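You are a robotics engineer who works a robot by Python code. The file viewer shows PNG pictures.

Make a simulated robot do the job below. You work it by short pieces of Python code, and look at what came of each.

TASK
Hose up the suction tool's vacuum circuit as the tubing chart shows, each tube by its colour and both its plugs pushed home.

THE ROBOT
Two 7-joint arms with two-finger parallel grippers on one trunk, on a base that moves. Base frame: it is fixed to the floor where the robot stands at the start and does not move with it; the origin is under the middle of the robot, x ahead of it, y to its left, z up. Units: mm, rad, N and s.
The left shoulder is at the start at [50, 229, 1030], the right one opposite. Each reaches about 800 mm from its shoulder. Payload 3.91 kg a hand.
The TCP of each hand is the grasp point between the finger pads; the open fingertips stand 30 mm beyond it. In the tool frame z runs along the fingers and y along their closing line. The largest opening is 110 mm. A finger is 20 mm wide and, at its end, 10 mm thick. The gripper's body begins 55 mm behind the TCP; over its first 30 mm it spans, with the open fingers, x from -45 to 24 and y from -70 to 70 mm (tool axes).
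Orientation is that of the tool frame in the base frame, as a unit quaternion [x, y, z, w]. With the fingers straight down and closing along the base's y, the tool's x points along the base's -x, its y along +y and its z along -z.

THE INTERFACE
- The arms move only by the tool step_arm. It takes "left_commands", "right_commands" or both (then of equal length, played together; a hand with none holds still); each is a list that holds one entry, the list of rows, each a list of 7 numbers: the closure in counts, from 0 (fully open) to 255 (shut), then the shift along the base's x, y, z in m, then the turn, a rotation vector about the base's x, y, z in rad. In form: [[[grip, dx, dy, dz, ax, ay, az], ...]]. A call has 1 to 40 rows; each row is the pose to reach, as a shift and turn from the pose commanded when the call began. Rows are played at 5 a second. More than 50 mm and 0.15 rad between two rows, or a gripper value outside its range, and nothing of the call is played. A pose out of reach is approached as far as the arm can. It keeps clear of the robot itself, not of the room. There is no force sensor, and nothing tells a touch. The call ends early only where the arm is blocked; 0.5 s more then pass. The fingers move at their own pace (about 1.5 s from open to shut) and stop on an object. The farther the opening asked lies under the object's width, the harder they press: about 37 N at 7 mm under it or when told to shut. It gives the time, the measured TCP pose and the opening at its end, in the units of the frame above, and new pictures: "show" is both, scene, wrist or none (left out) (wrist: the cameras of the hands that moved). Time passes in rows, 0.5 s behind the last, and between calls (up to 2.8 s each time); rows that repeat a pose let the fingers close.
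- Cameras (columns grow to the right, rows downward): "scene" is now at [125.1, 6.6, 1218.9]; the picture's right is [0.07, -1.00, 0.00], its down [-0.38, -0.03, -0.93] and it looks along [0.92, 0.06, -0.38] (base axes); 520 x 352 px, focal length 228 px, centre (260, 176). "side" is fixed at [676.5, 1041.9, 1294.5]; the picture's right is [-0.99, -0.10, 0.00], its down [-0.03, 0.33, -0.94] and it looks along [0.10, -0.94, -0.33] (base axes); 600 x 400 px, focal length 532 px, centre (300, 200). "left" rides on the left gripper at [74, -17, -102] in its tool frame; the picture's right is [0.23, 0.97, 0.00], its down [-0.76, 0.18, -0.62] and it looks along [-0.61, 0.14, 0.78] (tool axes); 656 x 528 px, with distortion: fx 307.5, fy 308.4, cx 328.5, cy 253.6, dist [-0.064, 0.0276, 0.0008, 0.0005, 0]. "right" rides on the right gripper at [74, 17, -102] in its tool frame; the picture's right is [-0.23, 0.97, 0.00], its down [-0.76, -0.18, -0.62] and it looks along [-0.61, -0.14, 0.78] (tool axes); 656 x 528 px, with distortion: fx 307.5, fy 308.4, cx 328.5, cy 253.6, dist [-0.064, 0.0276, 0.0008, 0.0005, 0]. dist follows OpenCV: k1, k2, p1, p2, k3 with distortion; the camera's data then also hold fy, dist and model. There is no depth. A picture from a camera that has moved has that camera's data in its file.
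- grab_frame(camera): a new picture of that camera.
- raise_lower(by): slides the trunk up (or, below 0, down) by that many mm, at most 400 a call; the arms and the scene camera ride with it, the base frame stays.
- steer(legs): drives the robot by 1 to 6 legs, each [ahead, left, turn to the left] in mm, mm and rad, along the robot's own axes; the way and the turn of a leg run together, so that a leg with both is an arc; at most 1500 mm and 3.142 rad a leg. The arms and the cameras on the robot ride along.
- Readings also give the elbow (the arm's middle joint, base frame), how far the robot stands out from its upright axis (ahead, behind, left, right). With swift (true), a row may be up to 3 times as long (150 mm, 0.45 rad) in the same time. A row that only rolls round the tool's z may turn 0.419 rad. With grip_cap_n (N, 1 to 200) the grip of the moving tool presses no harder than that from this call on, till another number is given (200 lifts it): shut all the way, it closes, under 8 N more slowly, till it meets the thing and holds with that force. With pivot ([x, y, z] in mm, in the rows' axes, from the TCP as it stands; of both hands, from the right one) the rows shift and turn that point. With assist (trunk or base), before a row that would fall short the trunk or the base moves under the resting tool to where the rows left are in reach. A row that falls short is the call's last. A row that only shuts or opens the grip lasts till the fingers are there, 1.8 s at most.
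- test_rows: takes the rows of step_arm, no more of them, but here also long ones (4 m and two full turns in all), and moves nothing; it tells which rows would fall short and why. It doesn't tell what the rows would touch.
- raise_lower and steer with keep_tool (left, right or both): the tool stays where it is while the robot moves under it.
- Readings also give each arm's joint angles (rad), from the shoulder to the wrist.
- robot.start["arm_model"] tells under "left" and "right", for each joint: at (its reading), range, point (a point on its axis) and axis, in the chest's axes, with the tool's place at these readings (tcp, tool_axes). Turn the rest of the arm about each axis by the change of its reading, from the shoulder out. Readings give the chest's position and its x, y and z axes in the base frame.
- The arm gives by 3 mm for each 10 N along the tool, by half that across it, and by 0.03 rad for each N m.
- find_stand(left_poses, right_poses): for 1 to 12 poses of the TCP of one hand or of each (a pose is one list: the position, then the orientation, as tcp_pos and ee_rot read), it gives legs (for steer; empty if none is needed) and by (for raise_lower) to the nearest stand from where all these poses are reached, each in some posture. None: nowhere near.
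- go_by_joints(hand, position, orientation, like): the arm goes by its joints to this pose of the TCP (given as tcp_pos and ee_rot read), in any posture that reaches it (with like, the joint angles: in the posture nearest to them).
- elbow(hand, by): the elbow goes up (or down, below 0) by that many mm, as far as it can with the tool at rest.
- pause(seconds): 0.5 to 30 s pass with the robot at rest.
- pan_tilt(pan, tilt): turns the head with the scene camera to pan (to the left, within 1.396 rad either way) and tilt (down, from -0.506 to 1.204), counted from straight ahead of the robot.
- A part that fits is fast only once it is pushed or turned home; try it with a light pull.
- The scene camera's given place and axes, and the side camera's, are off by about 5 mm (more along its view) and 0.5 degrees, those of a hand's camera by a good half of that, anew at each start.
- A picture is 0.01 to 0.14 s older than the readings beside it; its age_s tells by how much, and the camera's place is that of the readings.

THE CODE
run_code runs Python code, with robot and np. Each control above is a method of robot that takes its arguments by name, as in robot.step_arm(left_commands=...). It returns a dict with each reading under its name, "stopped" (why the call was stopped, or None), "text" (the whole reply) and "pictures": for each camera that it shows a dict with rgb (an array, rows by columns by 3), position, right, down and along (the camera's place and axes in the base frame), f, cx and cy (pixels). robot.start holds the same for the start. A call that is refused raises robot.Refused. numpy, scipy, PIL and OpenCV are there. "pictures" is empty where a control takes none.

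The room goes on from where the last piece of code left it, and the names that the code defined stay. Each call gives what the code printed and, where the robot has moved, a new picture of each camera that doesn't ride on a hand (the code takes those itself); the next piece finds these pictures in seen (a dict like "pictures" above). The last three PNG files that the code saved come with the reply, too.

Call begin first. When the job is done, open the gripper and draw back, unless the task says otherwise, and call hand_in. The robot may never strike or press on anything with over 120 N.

Request:
begin()

```text
The code runs in /workdir/runs/start0.
clock: 0.0
left_tcp_pos: [389.3, 148.4, 1212.7]
left_ee_rot: [-0.001, 1.0, 0.0, 0.0]
left_finger_gap: 110.0
left_joint angles: [2.536, 0.464, -1.792, 1.295, -0.78, 2.011, -2.225]
left_elbow: [217.8, 350.4, 1264.0]
right_tcp_pos: [311.9, -164.9, 1193.2]
right_ee_rot: [0.001, 1.0, 0.001, 0.0]
right_finger_gap: 110.1
right_joint angles: [2.543, 0.665, -1.623, 1.649, -0.709, 2.011, -1.972]
right_elbow: [192.0, -406.4, 1240.3]
trunk travel left (down, up): [-250.0, 253.0]
robot x, y, heading: [-0.3, 2.2, 0.005]
stands out: [437.0, 295.0, 420.0, 468.0]
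chest position: [0.6, 0.8, 1030.2]
chest axes: [[1.0, 0.0, 0.0], [0.0, 1.0, 0.0], [0.0, 0.0, 1.0]]
head pan, tilt: [0.068, 0.389]
at 0 s; pictures: scene, side
```

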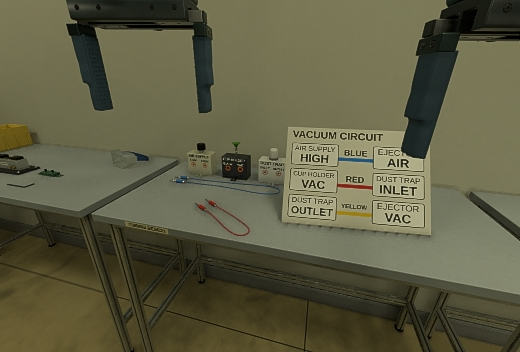

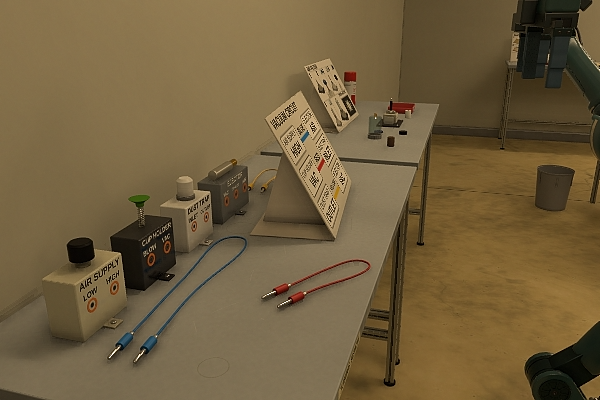

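```python
import json
s=robot.start
for k,v in s.items():
    if k not in('pictures',):
        print(k, v if k!='text' else '')
from PIL import Image
import os
print(os.getcwd())
for c,p in s['pictures'].items():
    print(c,{k:v for k,v in p.items() if k!='rgb'})
    im=Image.fromarray(p['rgb']); im=im.resize((im.width*3,im.height*3),Image.LANCZOS); im.save(f'{c}0.png')
```

```text
stopped None
text 
clock 0.0
left_tcp_pos [389.3, 148.4, 1212.7]
left_ee_rot [-0.001, 1.0, 0.0, 0.0]
left_finger_gap 110.0
left_joint angles [2.536, 0.464, -1.792, 1.295, -0.78, 2.011, -2.225]
left_elbow [217.8, 350.4, 1264.0]
right_tcp_pos [311.9, -164.9, 1193.2]
right_ee_rot [0.001, 1.0, 0.001, 0.0]
right_finger_gap 110.1
right_joint angles [2.543, 0.665, -1.623, 1.649, -0.709, 2.011, -1.972]
right_elbow [192.0, -406.4, 1240.3]
trunk travel left (down, up) [-250.0, 253.0]
robot x, y, heading [-0.3, 2.2, 0.005]
stands out [437.0, 295.0, 420.0, 468.0]
chest position [0.6, 0.8, 1030.2]
chest axes [[1.0, 0.0, 0.0], [0.0, 1.0, 0.0], [0.0, 0.0, 1.0]]
head pan, tilt [0.068, 0.389]
arm_model {'left': {'at': [2.53614, 0.46478, -1.79228, 1.29521, -0.77929, 2.00992, -2.22529], 'range': [[-1.15192, 2.96706], [-0.40143, 2.56563], [-2.56563, 2.56563], [0.03491, 2.51327], [-2.86234, 2.86234], [-2.00713, 2.00713], [-3.00197, 3.00197]], 'point': [[50.0, 164.6, 0.0], [50.0, 229.0, 0.0], [97.3, 270.7, 68.4], [216.3, 350.5, 232.5], [276.7, 295.1, 286.3], [389.3, 148.8, 373.1], [389.3, 148.7, 318.1]], 'axis': [[0.0, -1.0, 0.0], [-0.8223, 0.0, 0.5691], [-0.5087, -0.4483, -0.735], [0.7461, 0.1964, -0.6362], [-0.5518, 0.7172, -0.4257], [0.7927, 0.6097, -0.0004], [-0.0001, 0.0007, 1.0]], 'slides': [False, False, False, False, False, False, False], 'tcp': [389.3, 148.6, 183.1], 'tool_axes': [[-1.0, -0.0012, -0.0001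], [-0.0012, 1.0, -0.0007], [0.0001, -0.0007, -1.0]]}, 'right': {'at': [2.54312, 0.66549, -1.62385, 1.64951, -0.7086, 2.00992, -1.9724], 'range': [[-1.15192, 2.96706], [-0.40143, 2.56563], [-2.56563, 2.56563], [0.03491, 2.51327], [-2.86234, 2.86234], [-2.00713, 2.00713], [-3.00197, 3.00197]], 'point': [[50.0, -164.6, 0.0], [50.0, -229.0, 0.0], [91.2, -286.4, 60.4], [195.2, -404.7, 211.1], [238.7, -336.0, 265.8], [311.2, -166.3, 352.9], [311.2, -166.2, 297.9]], 'axis': [[0.0, -1.0, 0.0], [0.8262, 0.0, -0.5633], [0.4431, -0.6175, 0.6499], [-0.8066, 0.0418, 0.5896], [0.3552, 0.8316, 0.427], [-0.9199, 0.3921, 0.0015], [-0.0006, 0.0025, -1.0]], 'slides': [False, False, False, False, False, False, False], 'tcp': [311.1, -165.9, 162.9], 'tool_axes': [[-1.0, 0.0013, 0.0006], [0.0013, 1.0, 0.0025], [-0.0006, 0.0025, -1.0]]}}
/workdir/runs/start0
scene {'position': array([ 125.1,    6.6, 1218.9]), 'right': array([ 0.0684, -0.9977,  0.    ]), 'down': array([-0.3783, -0.026 , -0.9253]), 'along': array([ 0.9232,  0.0633, -0.3792]), 'f': 227.5, 'cx': 260.0, 'cy': 176.0, 'age_s': 0.046}
right {'position': array([ 237.4, -148.9, 1295.9]), 'right': array([0.227 , 0.9738, 0.0026]), 'down': array([ 0.7619, -0.1792,  0.6225]), 'along': array([ 0.6067, -0.1394, -0.7826]), 'f': 307.5, 'cx': 328.5, 'cy': 253.6, 'fy': 308.4, 'dist': array([-0.064 ,  0.0276,  0.0008,  0.0005,  0.    ]), 'model': 'radial', 'age_s': 0.042}
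left {'position': array([ 315. ,  131.1, 1315.3]), 'right': array([-0.2287,  0.9735, -0.0017]), 'down': array([0.7619, 0.18  , 0.6221]), 'along': array([ 0.606 ,  0.141 , -0.7829]), 'f': 307.5, 'cx': 328.5, 'cy': 253.6, 'fy': 308.4, 'dist': array([-0.064 ,  0.0276,  0.0008,  0.0005,  0.    ]), 'model': 'radial', 'age_s': 0.043}
side {'position': array([ 676.5, 1041.9, 1294.5]), 'right': array([-0.9949, -0.1012,  0.    ]), 'down': array([-0.0331,  0.3257, -0.9449]), 'along': array([ 0.0957, -0.94  , -0.3274]), 'f': 531.5, 'cx': 300.0, 'cy': 200.0, 'age_s': 0.068}
at 0 s; pictures: right0.png, left0.png, side0.png
```

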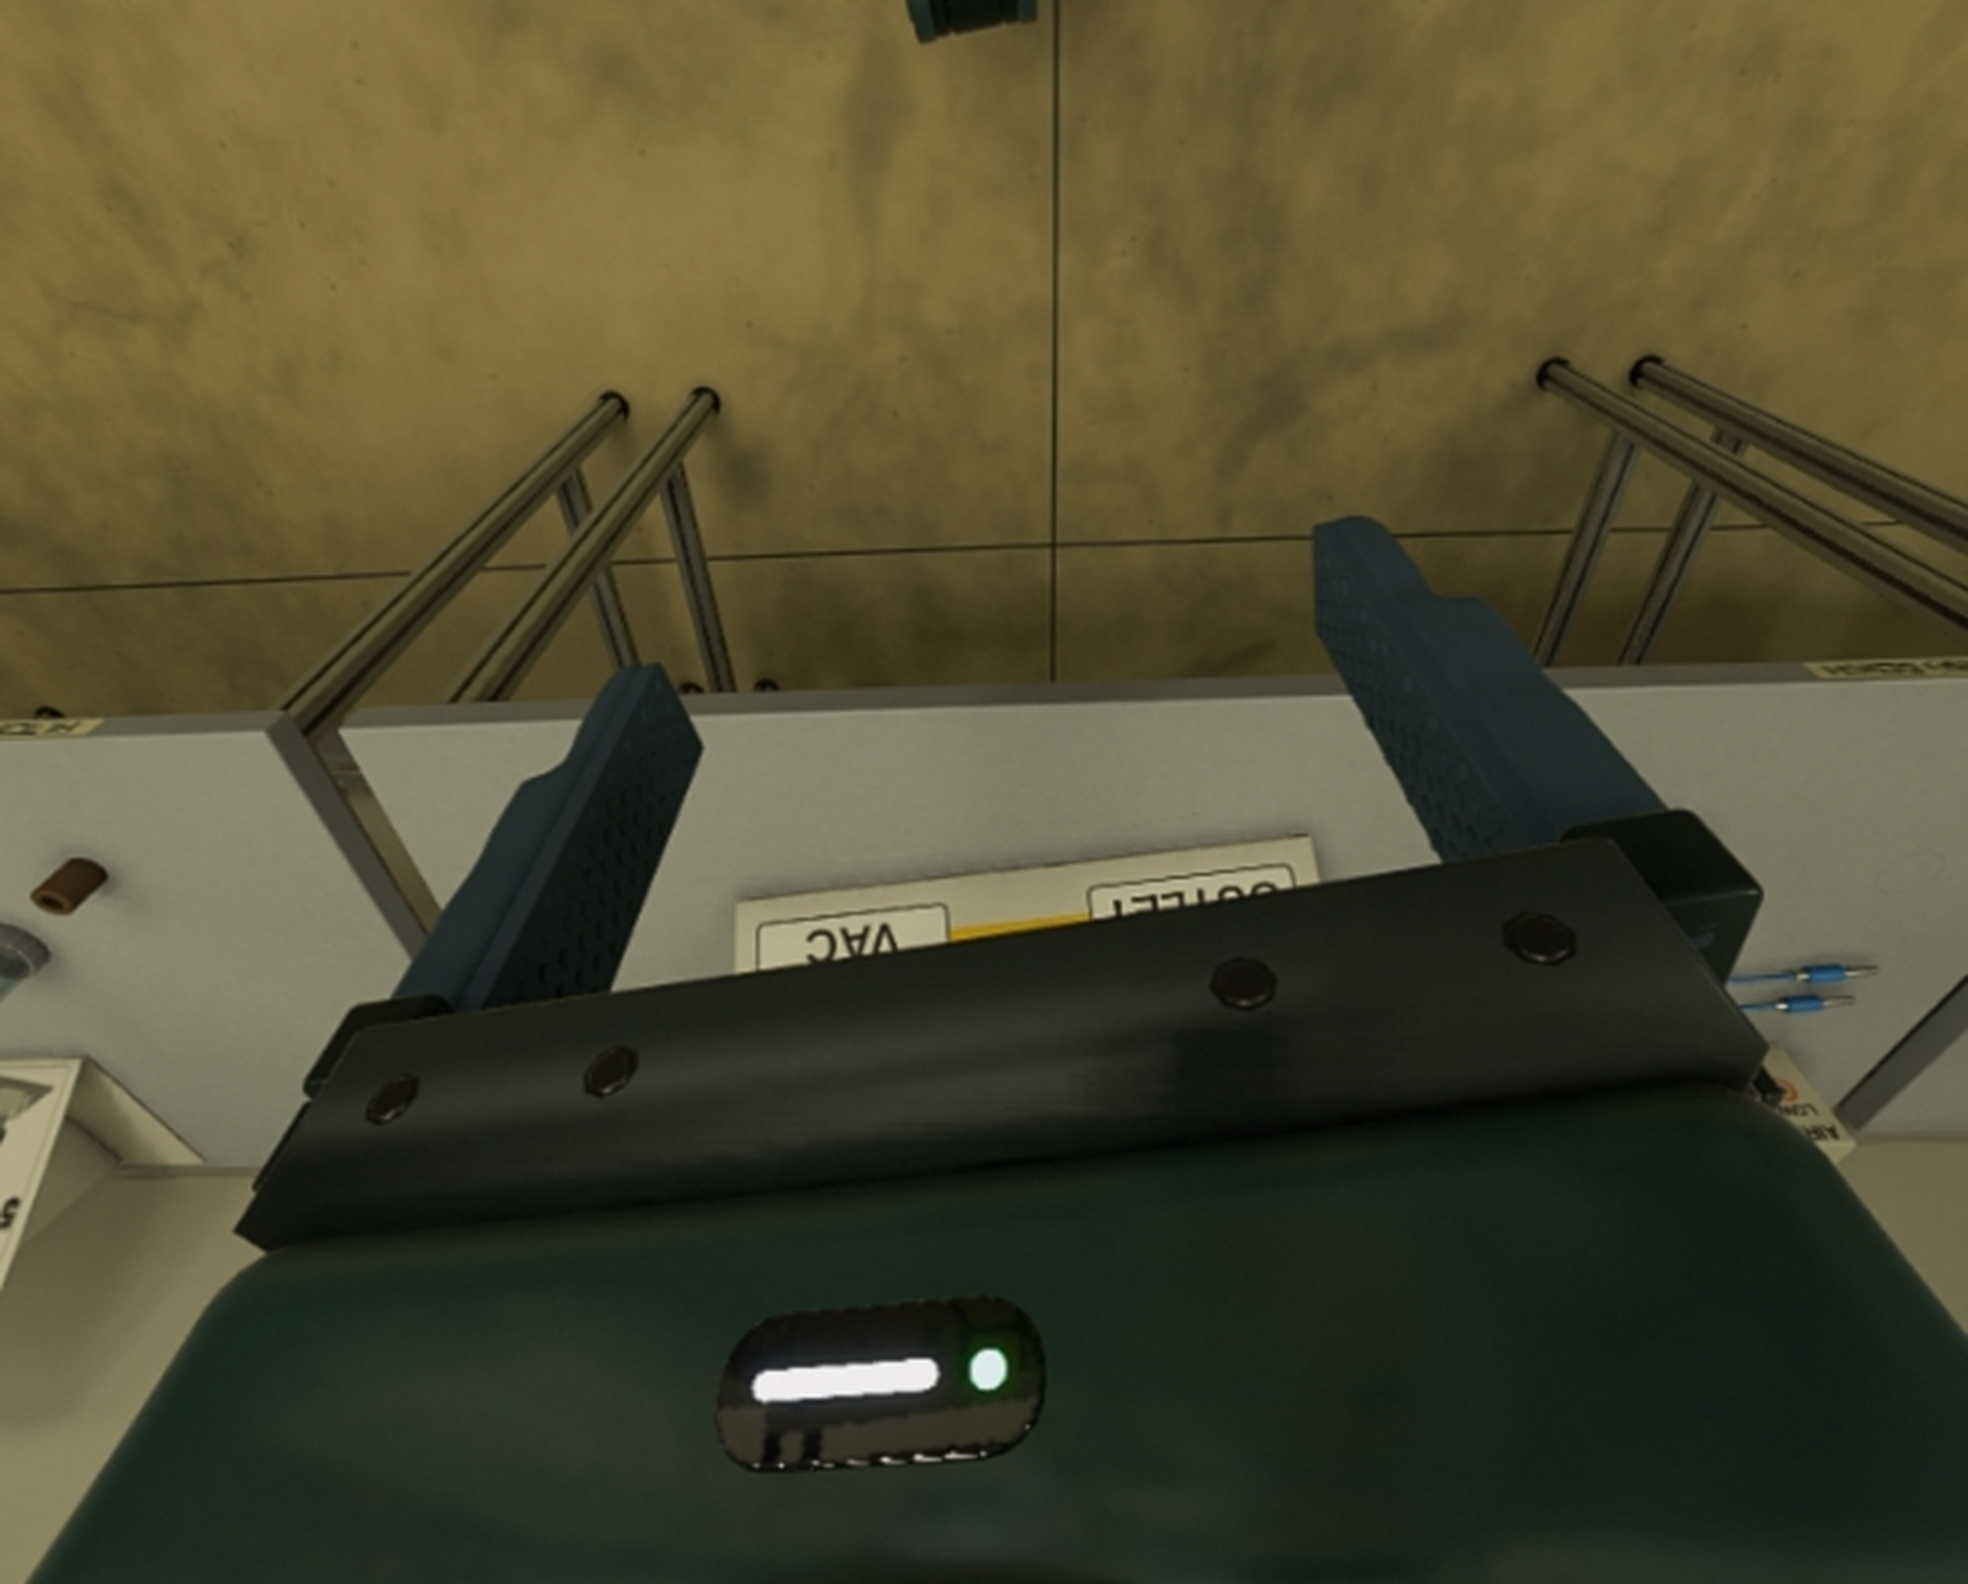

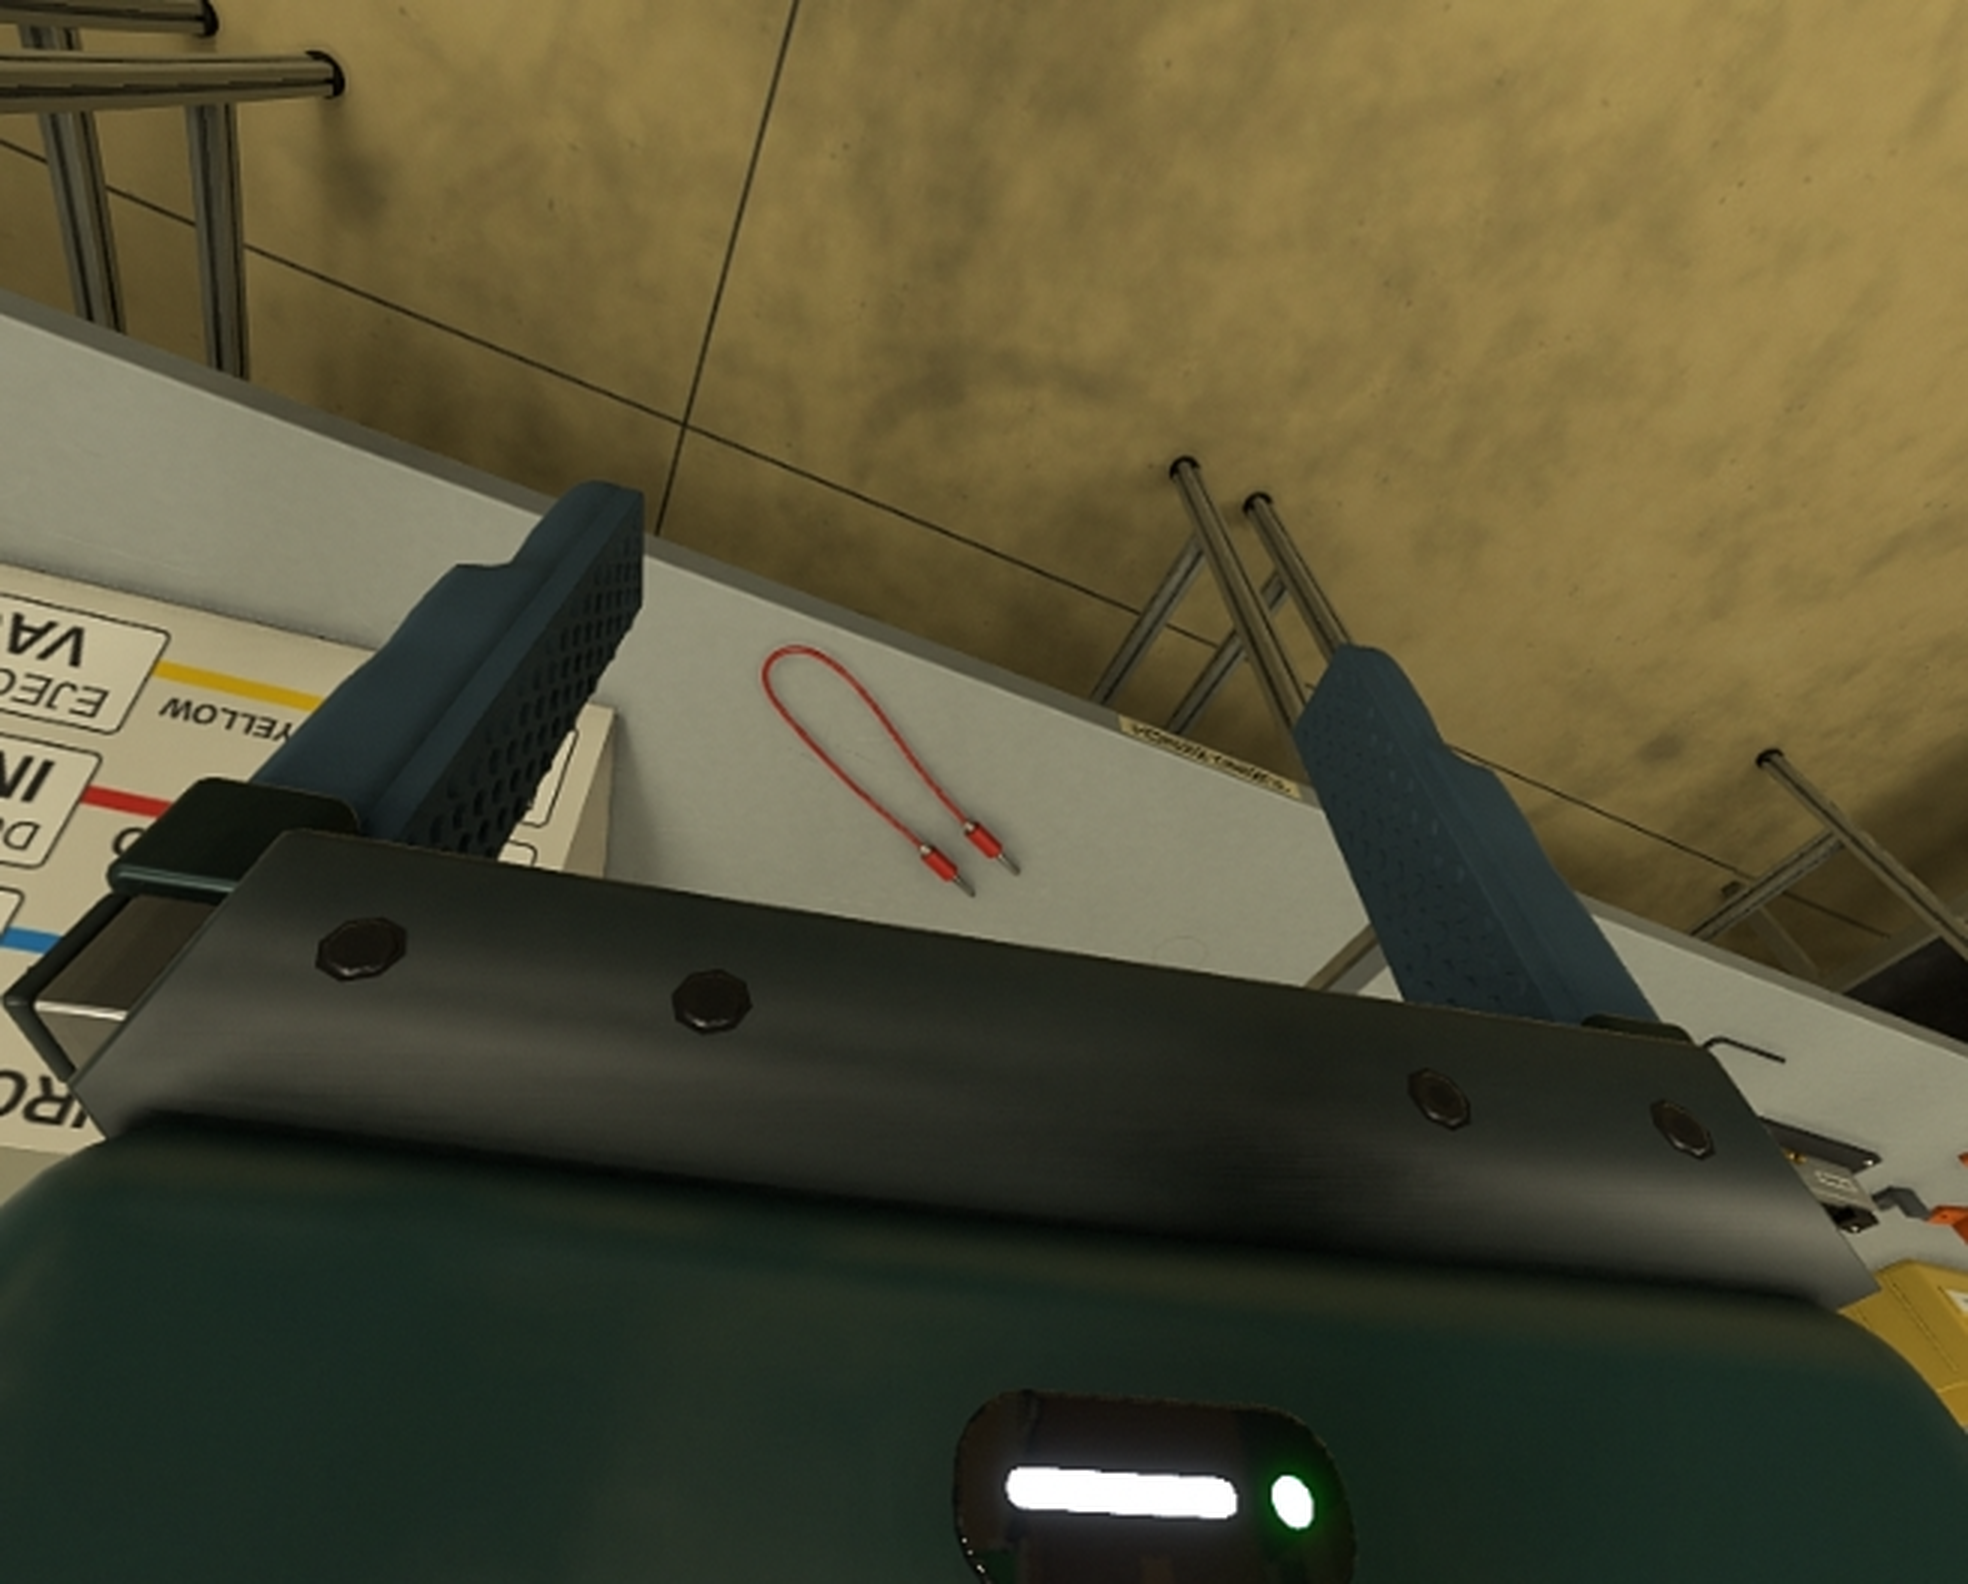

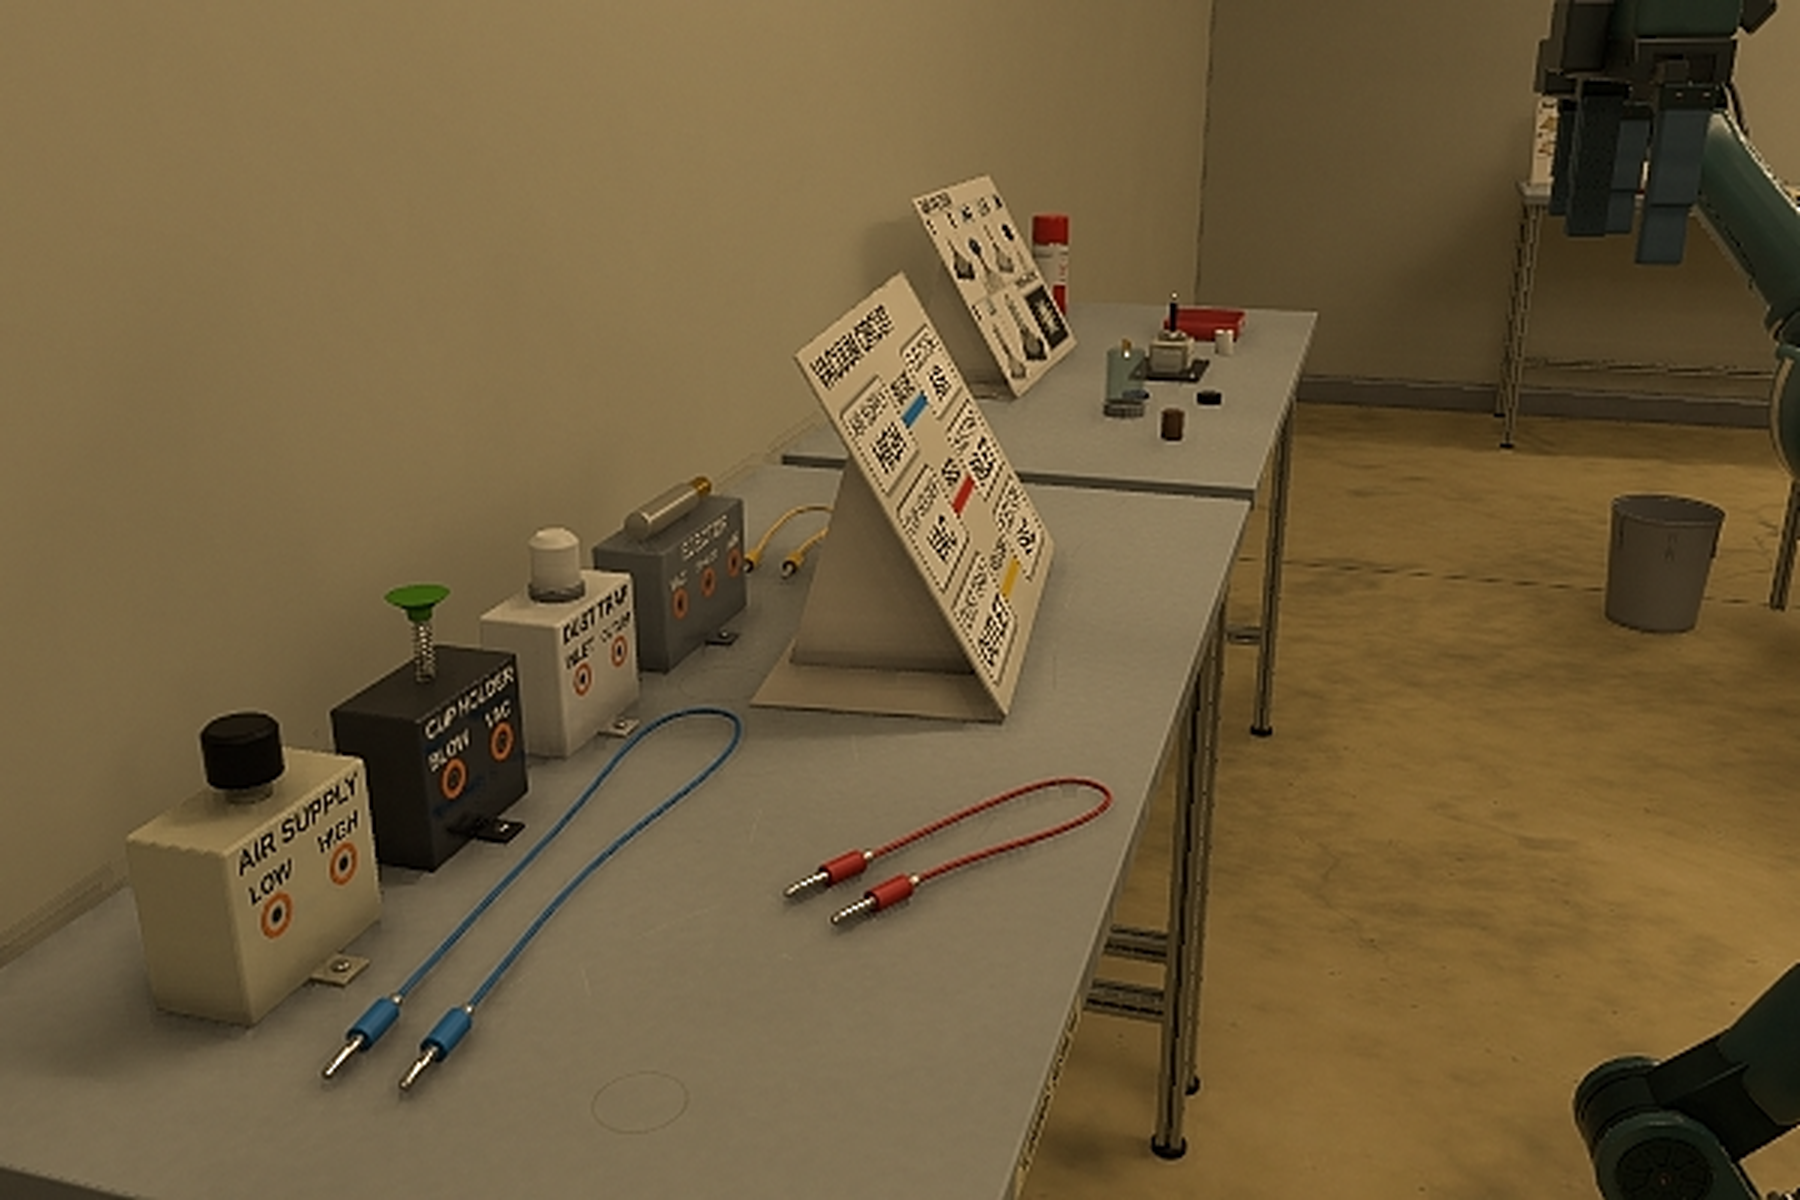

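```python
import cv2, numpy as np
from scipy.spatial.transform import Rotation as Rot
from PIL import Image, ImageDraw
np.set_printoptions(precision=3,suppress=True,linewidth=150)
def ray(p,uv):
    u,v=uv
    fx=p['f'];fy=p.get('fy',fx)
    if 'dist' in p:
        K=np.array([[fx,0,p['cx']],[0,fy,p['cy']],[0,0,1]])
        x,y=cv2.undistortPointsIter(np.array([[[u,v]]],float),K,np.array(p['dist']),None,None,(3,50,1e-9))[0,0] if hasattr(cv2,'undistortPointsIter') else cv2.undistortPoints(np.array([[[u,v]]],float),K,np.array(p['dist']))[0,0]
    else:
        x=(u-p['cx'])/fx;y=(v-p['cy'])/fy
    d=np.array(p['along'])+x*np.array(p['right'])+y*np.array(p['down'])
    return np.array(p['position'],float),d/np.linalg.norm(d)
def proj(p,X):
    X=np.atleast_2d(X)-np.array(p['position'])
    z=X@p['along'];x=X@p['right']/z;y=X@p['down']/z
    if 'dist' in p:
        k1,k2,p1,p2,k3=p['dist'];r2=x*x+y*y;c=1+k1*r2+k2*r2*r2
        x,y=x*c+2*p1*x*y+p2*(r2+2*x*x),y*c+p1*(r2+2*y*y)+2*p2*x*y
    return np.stack([p['cx']+p['f']*x,p['cy']+p.get('fy',p['f'])*y],1).squeeze()
def tri(obs):
    A=np.zeros((3,3));b=np.zeros(3);rs=[]
    for p,uv in obs:
        o,d=ray(p,uv);M=np.eye(3)-np.outer(d,d);A+=M;b+=M@o;rs.append((o,M))
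    X=np.linalg.solve(A,b)
    return X,[round(float(np.linalg.norm(M@(X-o))),1) for o,M in rs]
def onz(p,uv,z):
    o,d=ray(p,uv);return o+d*(z-o[2])/d[2]
def crop(p,name,box=None,s=3,grid=0):
    im=Image.fromarray(p['rgb'])
    if box is None: box=(0,0,im.width,im.height)
    box=tuple(int(b) for b in box)
    im=im.crop(box);im=im.resize((int(im.width*s),int(im.height*s)),Image.BICUBIC)
    if grid:
        d=ImageDraw.Draw(im)
        for x in range((box[0]//grid+1)*grid,box[2],grid):
            X=(x-box[0]+.5)*s; d.line([(X,0),(X,8)],fill=(255,255,0));d.text((X+2,8),str(x),fill=(255,255,0))
        for y in range((box[1]//grid+1)*grid,box[3],grid):
            Y=(y-box[1]+.5)*s; d.line([(0,Y),(8,Y)],fill=(255,255,0));d.text((10,Y-5),str(y),fill=(255,255,0))
    if name: im.save(name)
    return im
P0=robot.start['pictures']
crop(P0['scene'],'a.png',(150,110,450,260),5,20)
sc,sd,lf,rt=P0['scene'],P0['side'],P0['left'],P0['right']
print('red tip1',tri([(sd,(787/3,893/3)),(lf,(972/3,893/3))]))
print('red tip2',tri([(sd,(834/3,920/3)),(lf,(1018/3,873/3))]))
print('blue tip',tri([(sd,(403/3,1088/3)),(rt,(1876/3,969/3))]))
print('blue tip',tri([(sd,(325/3,1076/3)),(rt,(1853/3,999/3))]))
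print('chart corner',tri([(sd,(1003/3,718/3)),(rt,(1311/3,836/3)),(lf,(613/3,708/3))]))
```

```text
red tip1 (array([821.915, 237.366, 830.061]), [3.3, 3.3])
red tip2 (array([790.818, 265.724, 831.365]), [2.6, 2.6])
blue tip (array([975.876, 431.391, 830.266]), [1.3, 1.3])
blue tip (array([1015.967,  427.093,  830.607]), [0.9, 0.9])
chart corner (array([708.306, -27.744, 832.53 ]), [2.1, 3.1, 5.2])
at 0 s; pictures: a.png
```

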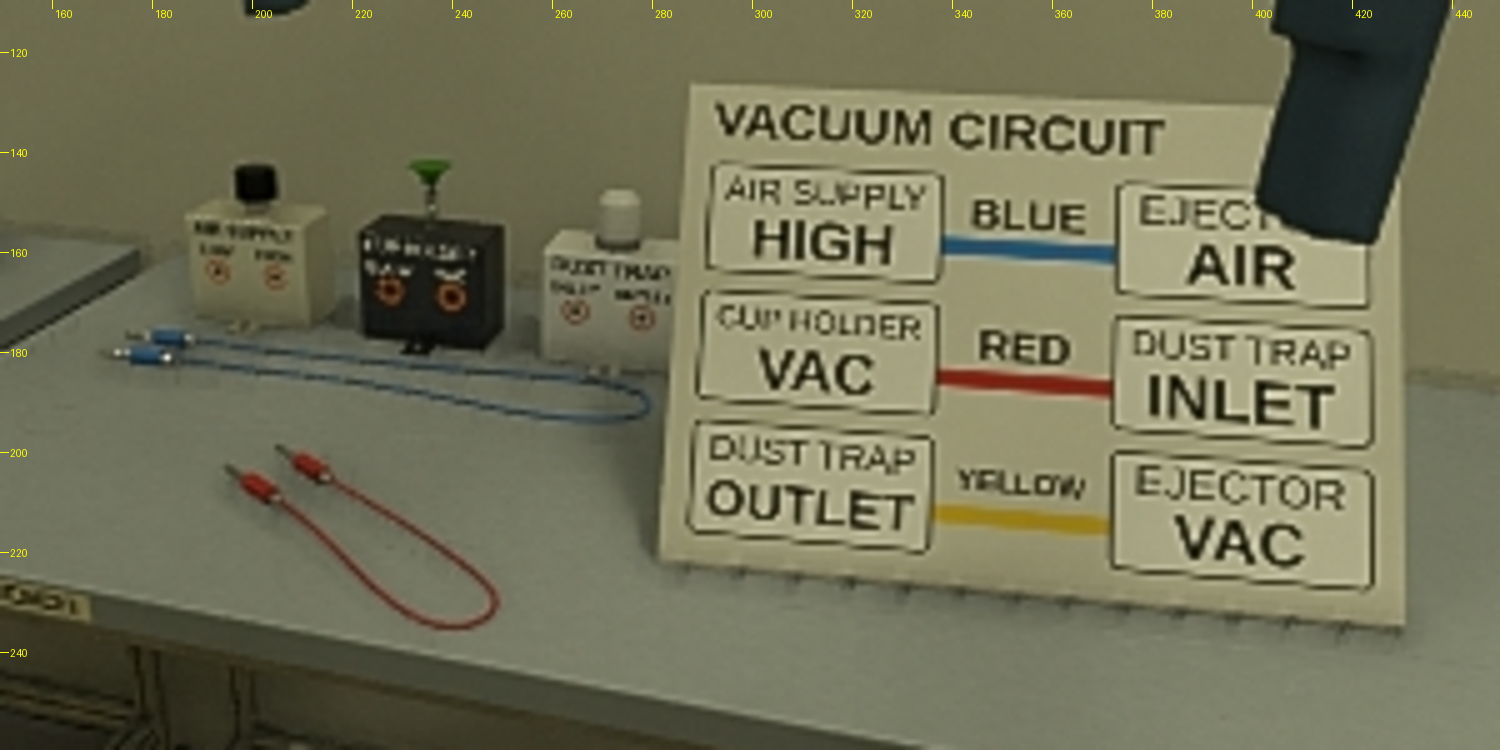

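```python
def S(u,v): return (150+u/5-.5,110+v/5-.5)
def D(u,v): return (u/3-.5,v/3-.5)
for n,a,b in [('LOW',(218,271),(277,913)),('HIGH',(276,277),(344,862)),('BLOW',(389,290),(454,777)),('cVAC',(452,296),(502,741)),('INLET',(575,311),(583,679)),('OUTLET',(642,317),(619,650)),
  ('chartTL',(691,84),(796,356)),('chartBL',(659,560),(1003,718)),('chartBR',(1404,624),(1054,548))]:
    print(n,tri([(sc,S(*a)),(sd,D(*b))]))
z=827
for n,b in [('tab front',(1017,1185)),('front right corner',(1250,503)),('back right',(762,465)),('back left',(0,968)),('chart back',(750,705)),('ytip1',(748,566)),('ytip2',(785,572)),('ej fl',(667,672)),('ej fr',(747,606)),('yloop',(830,512)),('trap fl',(566,757)),('trap fr',(638,700)),('as fl',(250,1023)),('as fr',(381,917)),('as bl',(152,1010)),('blue loop',(712,710)),('red loop',(1110,795))]:
    print(n,onz(sd,D(*b),z))
for n,b in [('ejVAC',(680,603)),('ejmid',(708,580)),('ejAIR',(733,561))]:
    print(n,onz(sd,D(*b),885))
for uv in [(93,214),(300,258),(519,300),(179,161),(470,190)]:
    print(uv,onz(sc,uv,z))
```

```text
LOW (array([1061.281,  370.004,  884.308]), [0.9, 0.9])
HIGH (array([1051.121,  314.357,  883.657]), [0.8, 0.8])
BLOW (array([1029.491,  208.877,  883.506]), [0.6, 0.6])
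cVAC (array([1019.522,  153.059,  882.85 ]), [0.3, 0.3])
INLET (array([998.141,  47.377, 881.899]), [1.9, 1.9])
OUTLET (array([987.665,  -7.646, 882.53 ]), [2.2, 2.2])
chartTL (array([ 858.059,  -31.699, 1093.423]), [2.5, 2.5])
chartBL (array([709.44 , -18.46 , 836.131]), [3.0, 3.0])
chartBR (array([ 676.944, -427.231,  837.299]), [5.2, 5.2])
tab front [684.5   466.786 827.   ]
front right corner [ 468.486 -664.967  827.   ]
back right [1028.439 -776.872  827.   ]
back left [1234.997  348.343  827.   ]
chart back [902.69  -51.576 827.   ]
ytip1 [ 969.813 -388.71   827.   ]
ytip2 [ 931.435 -373.99   827.   ]
ej fl [ 981.12  -111.363  827.   ]
ej fr [ 948.456 -274.307  827.   ]
yloop [ 918.752 -583.233  827.   ]
trap fl [1012.804   53.587  827.   ]
trap fr [989.242 -52.598 827.   ]
as fl [1076.187  383.755  827.   ]
as fr [1052.707  276.145  827.   ]
as bl [1132.014  377.778  827.   ]
blue loop [929.154 -39.206 827.   ]
red loop [635.878  75.627 827.   ]
ejVAC [ 968.231 -112.716  885.   ]
ejmid [ 958.752 -171.157  885.   ]
ejAIR [ 948.705 -223.554  885.   ]
(93, 214) [719.681 587.623 827.   ]
(300, 258) [564.375 -60.204 827.   ]
(519, 300) [ 477.673 -475.42   827.   ]
(179, 161) [1262.885  524.188  827.   ]
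(470, 190) [ 990.467 -765.492  827.   ]
at 0 s; pictures: none, as the robot has not moved
```

```python
TH=-0.1925
Rt=Rot.from_rotvec([0,0,TH]).as_matrix()   # table -> base
def T(X): return np.asarray(X,float)@Rt      # base -> table
def B(X): return np.asarray(X,float)@Rt.T    # table -> base
st=dict(robot.start)
def upd(r):
    for k,v in r.items():
        if k not in('pictures','text'): st[k]=v
    if r.get('stopped'): print('STOPPED:',r['stopped'])
    return r
def status():
    x,y,h=st['robot x, y, heading']
    print('t',st['clock'],'base(table)',T([x,y,0])[:2],round(h-TH,3),'chest z',st['chest position'][2],'out',st['stands out'])
    for h in('left','right'):
        print(h,'tcp',T(st[h+'_tcp_pos']),'gap',st[h+'_finger_gap'],'elbow',T(st[h+'_elbow']),'q',st[h+'_joint angles'])
r=upd(robot.raise_lower(by=120))
r=upd(robot.steer(legs=[[0,0,TH-0.005],[180,200,0]]))
print(r['text'])
status()
```

```text
clock: 5.5
left_tcp_pos: [628.4, 229.7, 1333.7]
left_ee_rot: [0.1, 0.995, 0.0, 0.0]
left_finger_gap: 110.0
left_joint angles: [2.538, 0.464, -1.794, 1.295, -0.778, 2.009, -2.225]
left_elbow: [499.1, 460.8, 1383.5]
right_tcp_pos: [488.9, -63.7, 1313.5]
right_ee_rot: [0.102, 0.995, 0.0, 0.001]
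right_finger_gap: 110.1
right_joint angles: [2.545, 0.667, -1.627, 1.651, -0.709, 2.009, -1.974]
right_elbow: [325.4, -276.4, 1363.2]
trunk travel left (down, up): [-370.0, 133.0]
robot x, y, heading: [215.3, 161.0, -0.202]
stands out: [437.0, 295.0, 420.0, 468.0]
chest position: [217.3, 160.1, 1149.8]
chest axes: [[0.9798, -0.2001, 0.0], [0.2001, 0.9798, -0.0003], [0.0001, 0.0002, 1.0]]
head pan, tilt: [0.068, 0.389]
t 5.5 base(table) [180.522 199.216] -0.01 chest z 1149.8 out [437.0, 295.0, 420.0, 468.0]
left tcp [ 572.848  345.679 1333.7  ] gap 110.0 elbow [ 401.724  547.773 1383.5  ] q [2.538, 0.464, -1.794, 1.295, -0.778, 2.009, -2.225]
right tcp [ 492.056   31.01  1313.5  ] gap 110.1 elbow [ 372.269 -209.041 1363.2  ] q [2.545, 0.667, -1.627, 1.651, -0.709, 2.009, -1.974]
at 6 s; pictures: scene, side
```

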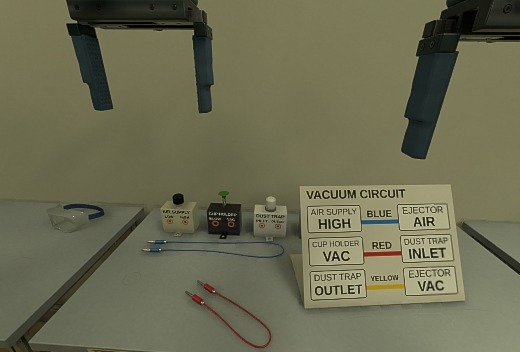

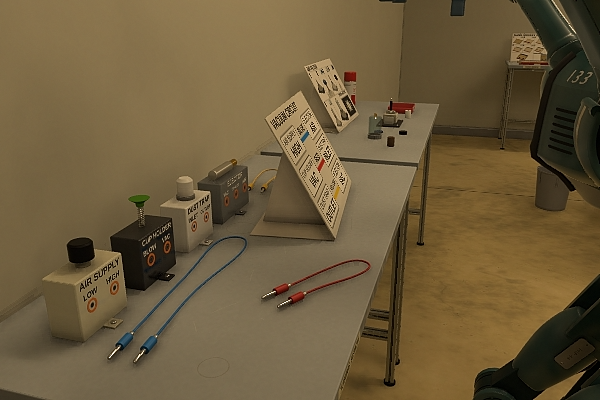

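```python
def TP(p):
    q=dict(p)
    for k in('position','right','down','along'): q[k]=T(p[k])
    return q
def grab(c):
    r=robot.grab_frame(camera=c); upd(r); p=TP(r['pictures'][c])
    if c in('left','right'):
        p['tp'],p['tR']=pose(c)
    return p
def onax(p,uv,ax,val):
    o,d=ray(p,uv);return o+d*(val-o[ax])/d[ax]
def pose(h):
    return T(st[h+'_tcp_pos']), Rt.T@Rot.from_quat(st[h+'_ee_rot']).as_matrix()
RD=np.diag([-1.,1,-1])
def rv(*a): return Rot.from_rotvec(np.array(a,float)).as_matrix()
def toolR(yaw=0,tilt=0,roll=0):
    return rv(0,0,np.radians(yaw))@rv(0,-np.radians(tilt),0)@RD@rv(0,0,np.radians(roll))
grip={'left':0,'right':0}
def g_of(mm): return float(np.clip(255*(1-mm/110),0,255))
def mkrows(h,wps,step=35,astep=0.12,g=None,start=None):
    p0,R0=start if start else pose(h)
    g=grip[h] if g is None else g
    rows=[];p,R=p0,R0
    for p1,R1 in wps:
        p1=np.array(p1,float); R1=R if R1 is None else R1
        w=Rot.from_matrix(R1@R.T).as_rotvec()
        n=max(1,int(np.ceil(max(np.linalg.norm(p1-p)/step,np.linalg.norm(w)/astep))))
        for i in range(1,n+1):
            pi=p+(p1-p)*i/n;Ri=rv(*(w*i/n))@R
            rows.append([g,*(B(pi-p0)/1000),*B(Rot.from_matrix(Ri@R0.T).as_rotvec())])
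        p,R=p1,R1
    return [[float(x) for x in r] for r in rows]
def test(h,wps):
    rows=mkrows(h,wps,step=80,astep=.3)
    r=robot.test_rows(**{h+'_commands':[rows]}); print(r['text']); return r
def qB(R): return [float(x) for x in Rot.from_matrix(Rt@R).as_quat()]
sd=grab('side')
for uv in [(531,150),(474,380),(570,190),(540,330),(590,290)]:
    print(uv,onax(sd,uv,1,200),onax(sd,uv,1,280))
crop(sd,'a.png',(400,0,600,400),3,20)
import inspect
print([m for m in dir(robot) if not m.startswith('_')])
```

```text
(531, 150) [ 344.899  200.    1080.213] [ 354.963  280.    1098.219]
(474, 380) [388.246 200.    604.295] [394.668 280.    662.291]
(570, 190) [ 274.971  200.    1015.711] [ 290.911  280.    1039.137]
(540, 330) [284.26 200.   739.72] [299.42  280.    786.336]
(590, 290) [215.139 200.    834.739] [236.107 280.    873.372]
['Refused', 'start']
at 6 s; pictures: a.png
```

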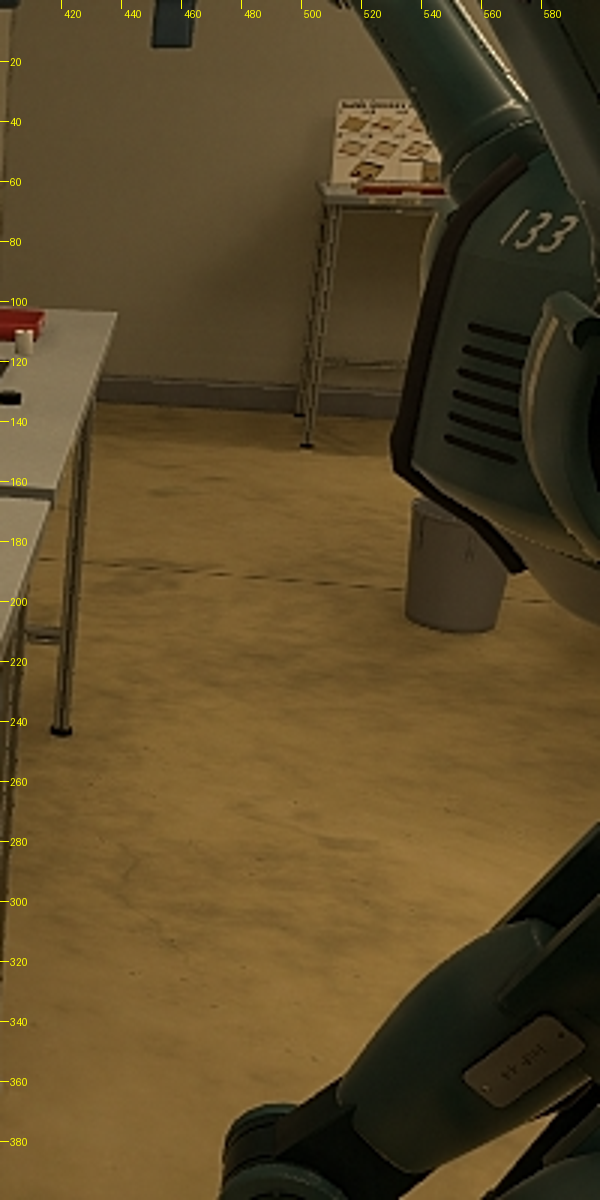

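```python
r=upd(robot.steer(legs=[[185,0,0]]))
r=upd(robot.pan_tilt(pan=0,tilt=0.75))
status()
def move(h,wps,g=None,step=35,astep=0.12,hold=1,**kw):
    if isinstance(wps,tuple): wps=[wps]
    if g is not None: grip[h]=g
    rows=mkrows(h,wps,step,astep)
    rows+= [rows[-1]]*hold
    assert len(rows)<=40,len(rows)
    r=upd(robot.step_arm(**{h+'_commands':[rows]},**kw))
    p,R=pose(h)
    Rg=[w[1] for w in wps if w[1] is not None]
    print(h,'at',p,'err',p-np.array(wps[-1][0]),'rot err',np.degrees(Rot.from_matrix(R@Rg[-1].T).as_rotvec()) if Rg else '','gap',st[h+'_finger_gap'])
    return r
test('left',[((860,260,1200),toolR(-25,10))])
test('right',[((900,-100,1230),toolR(0,0))])
crop(grab('left'),'l.png',s=1.5);crop(grab('right'),'r.png',s=1.5);
```

```text
t 8.8 base(table) [368.072 195.631] -0.01 chest z 1149.6 out [437.0, 295.0, 420.0, 468.0]
left tcp [ 758.151  343.693 1332.7  ] gap 110.0 elbow [ 586.323  546.261 1381.2  ] q [2.538, 0.464, -1.794, 1.295, -0.778, 2.009, -2.225]
right tcp [ 676.377   28.833 1312.3  ] gap 110.1 elbow [ 557.882 -211.578 1358.1  ] q [2.545, 0.667, -1.627, 1.651, -0.709, 2.009, -1.974]
every row is in reach
every row is in reach
at 9 s; pictures: scene, side, l.png, r.png
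```

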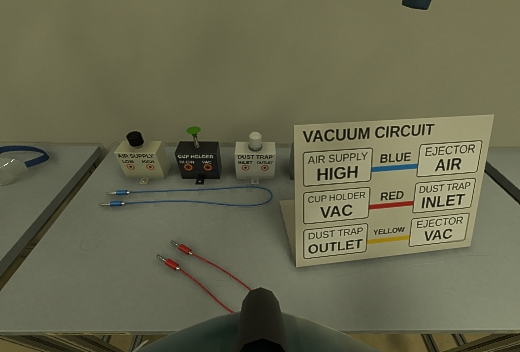

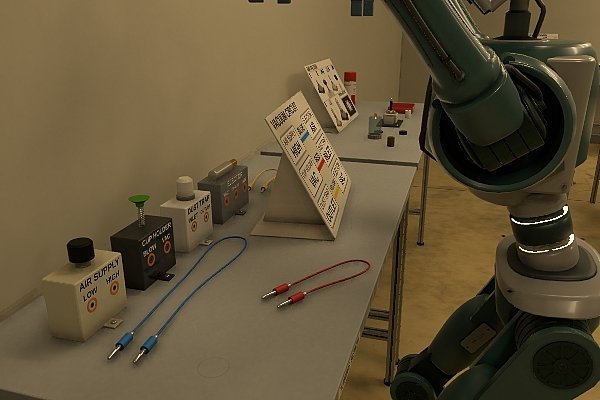

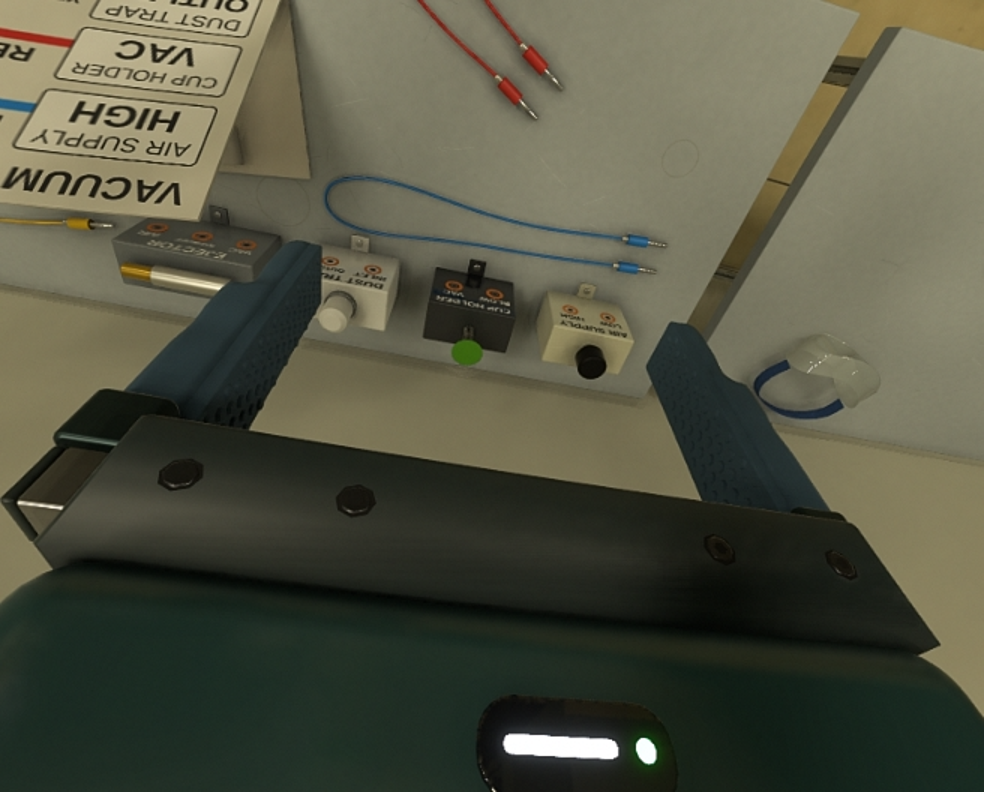

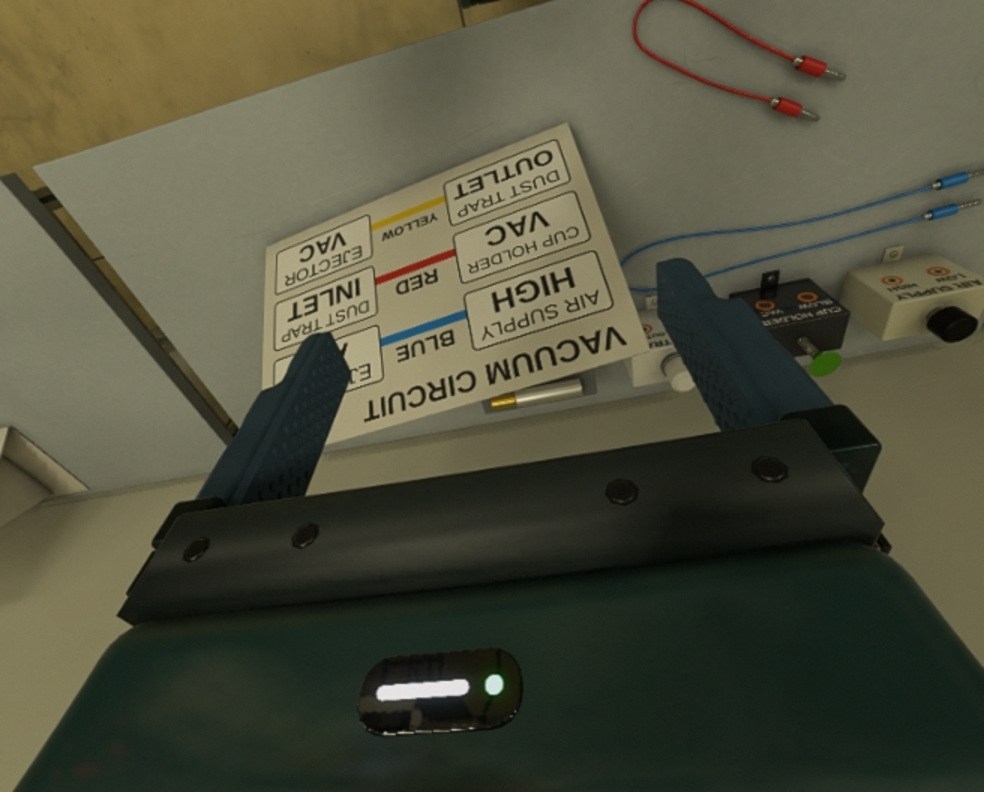

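```python
V={}
V['l1']=grab('left');V['r1']=grab('right');V['s1']=grab('scene');V['d1']=grab('side')
move('right',((930,-140,1240),toolR(0,0)))
move('left',((850,300,1180),toolR(-40,10)))
V['l2']=grab('left');V['r2']=grab('right')
status()
crop(V['l2'],'l.png',(0,0,656,330),s=2.5,grid=50);crop(V['r2'],'r.png',(0,0,656,330),s=2.5,grid=50);
```

```text
right at [ 928.407 -139.867 1239.5  ] err [-1.593  0.133 -0.5  ] rot err [-0.022  0.228  0.007] gap 110.1
left at [ 849.212  300.415 1181.7  ] err [-0.788  0.415  1.7  ] rot err [-0.182  0.006  0.1  ] gap 110.0
t 13.1 base(table) [368.072 195.631] -0.01 chest z 1150.3 out [610.0, 295.0, 430.0, 410.0]
left tcp [ 849.212  300.415 1181.7  ] gap 110.0 elbow [ 644.636  559.665 1316.8  ] q [2.218, 0.506, -1.792, 1.506, -1.066, 1.546, -2.857]
right tcp [ 928.038 -139.022 1239.9  ] gap 110.1 elbow [ 660.986 -154.6   1299.2  ] q [2.129, 0.461, -1.785, 0.592, -1.321, 2.011, -3.019]
at 13 s; pictures: scene, side, l.png, r.png
```

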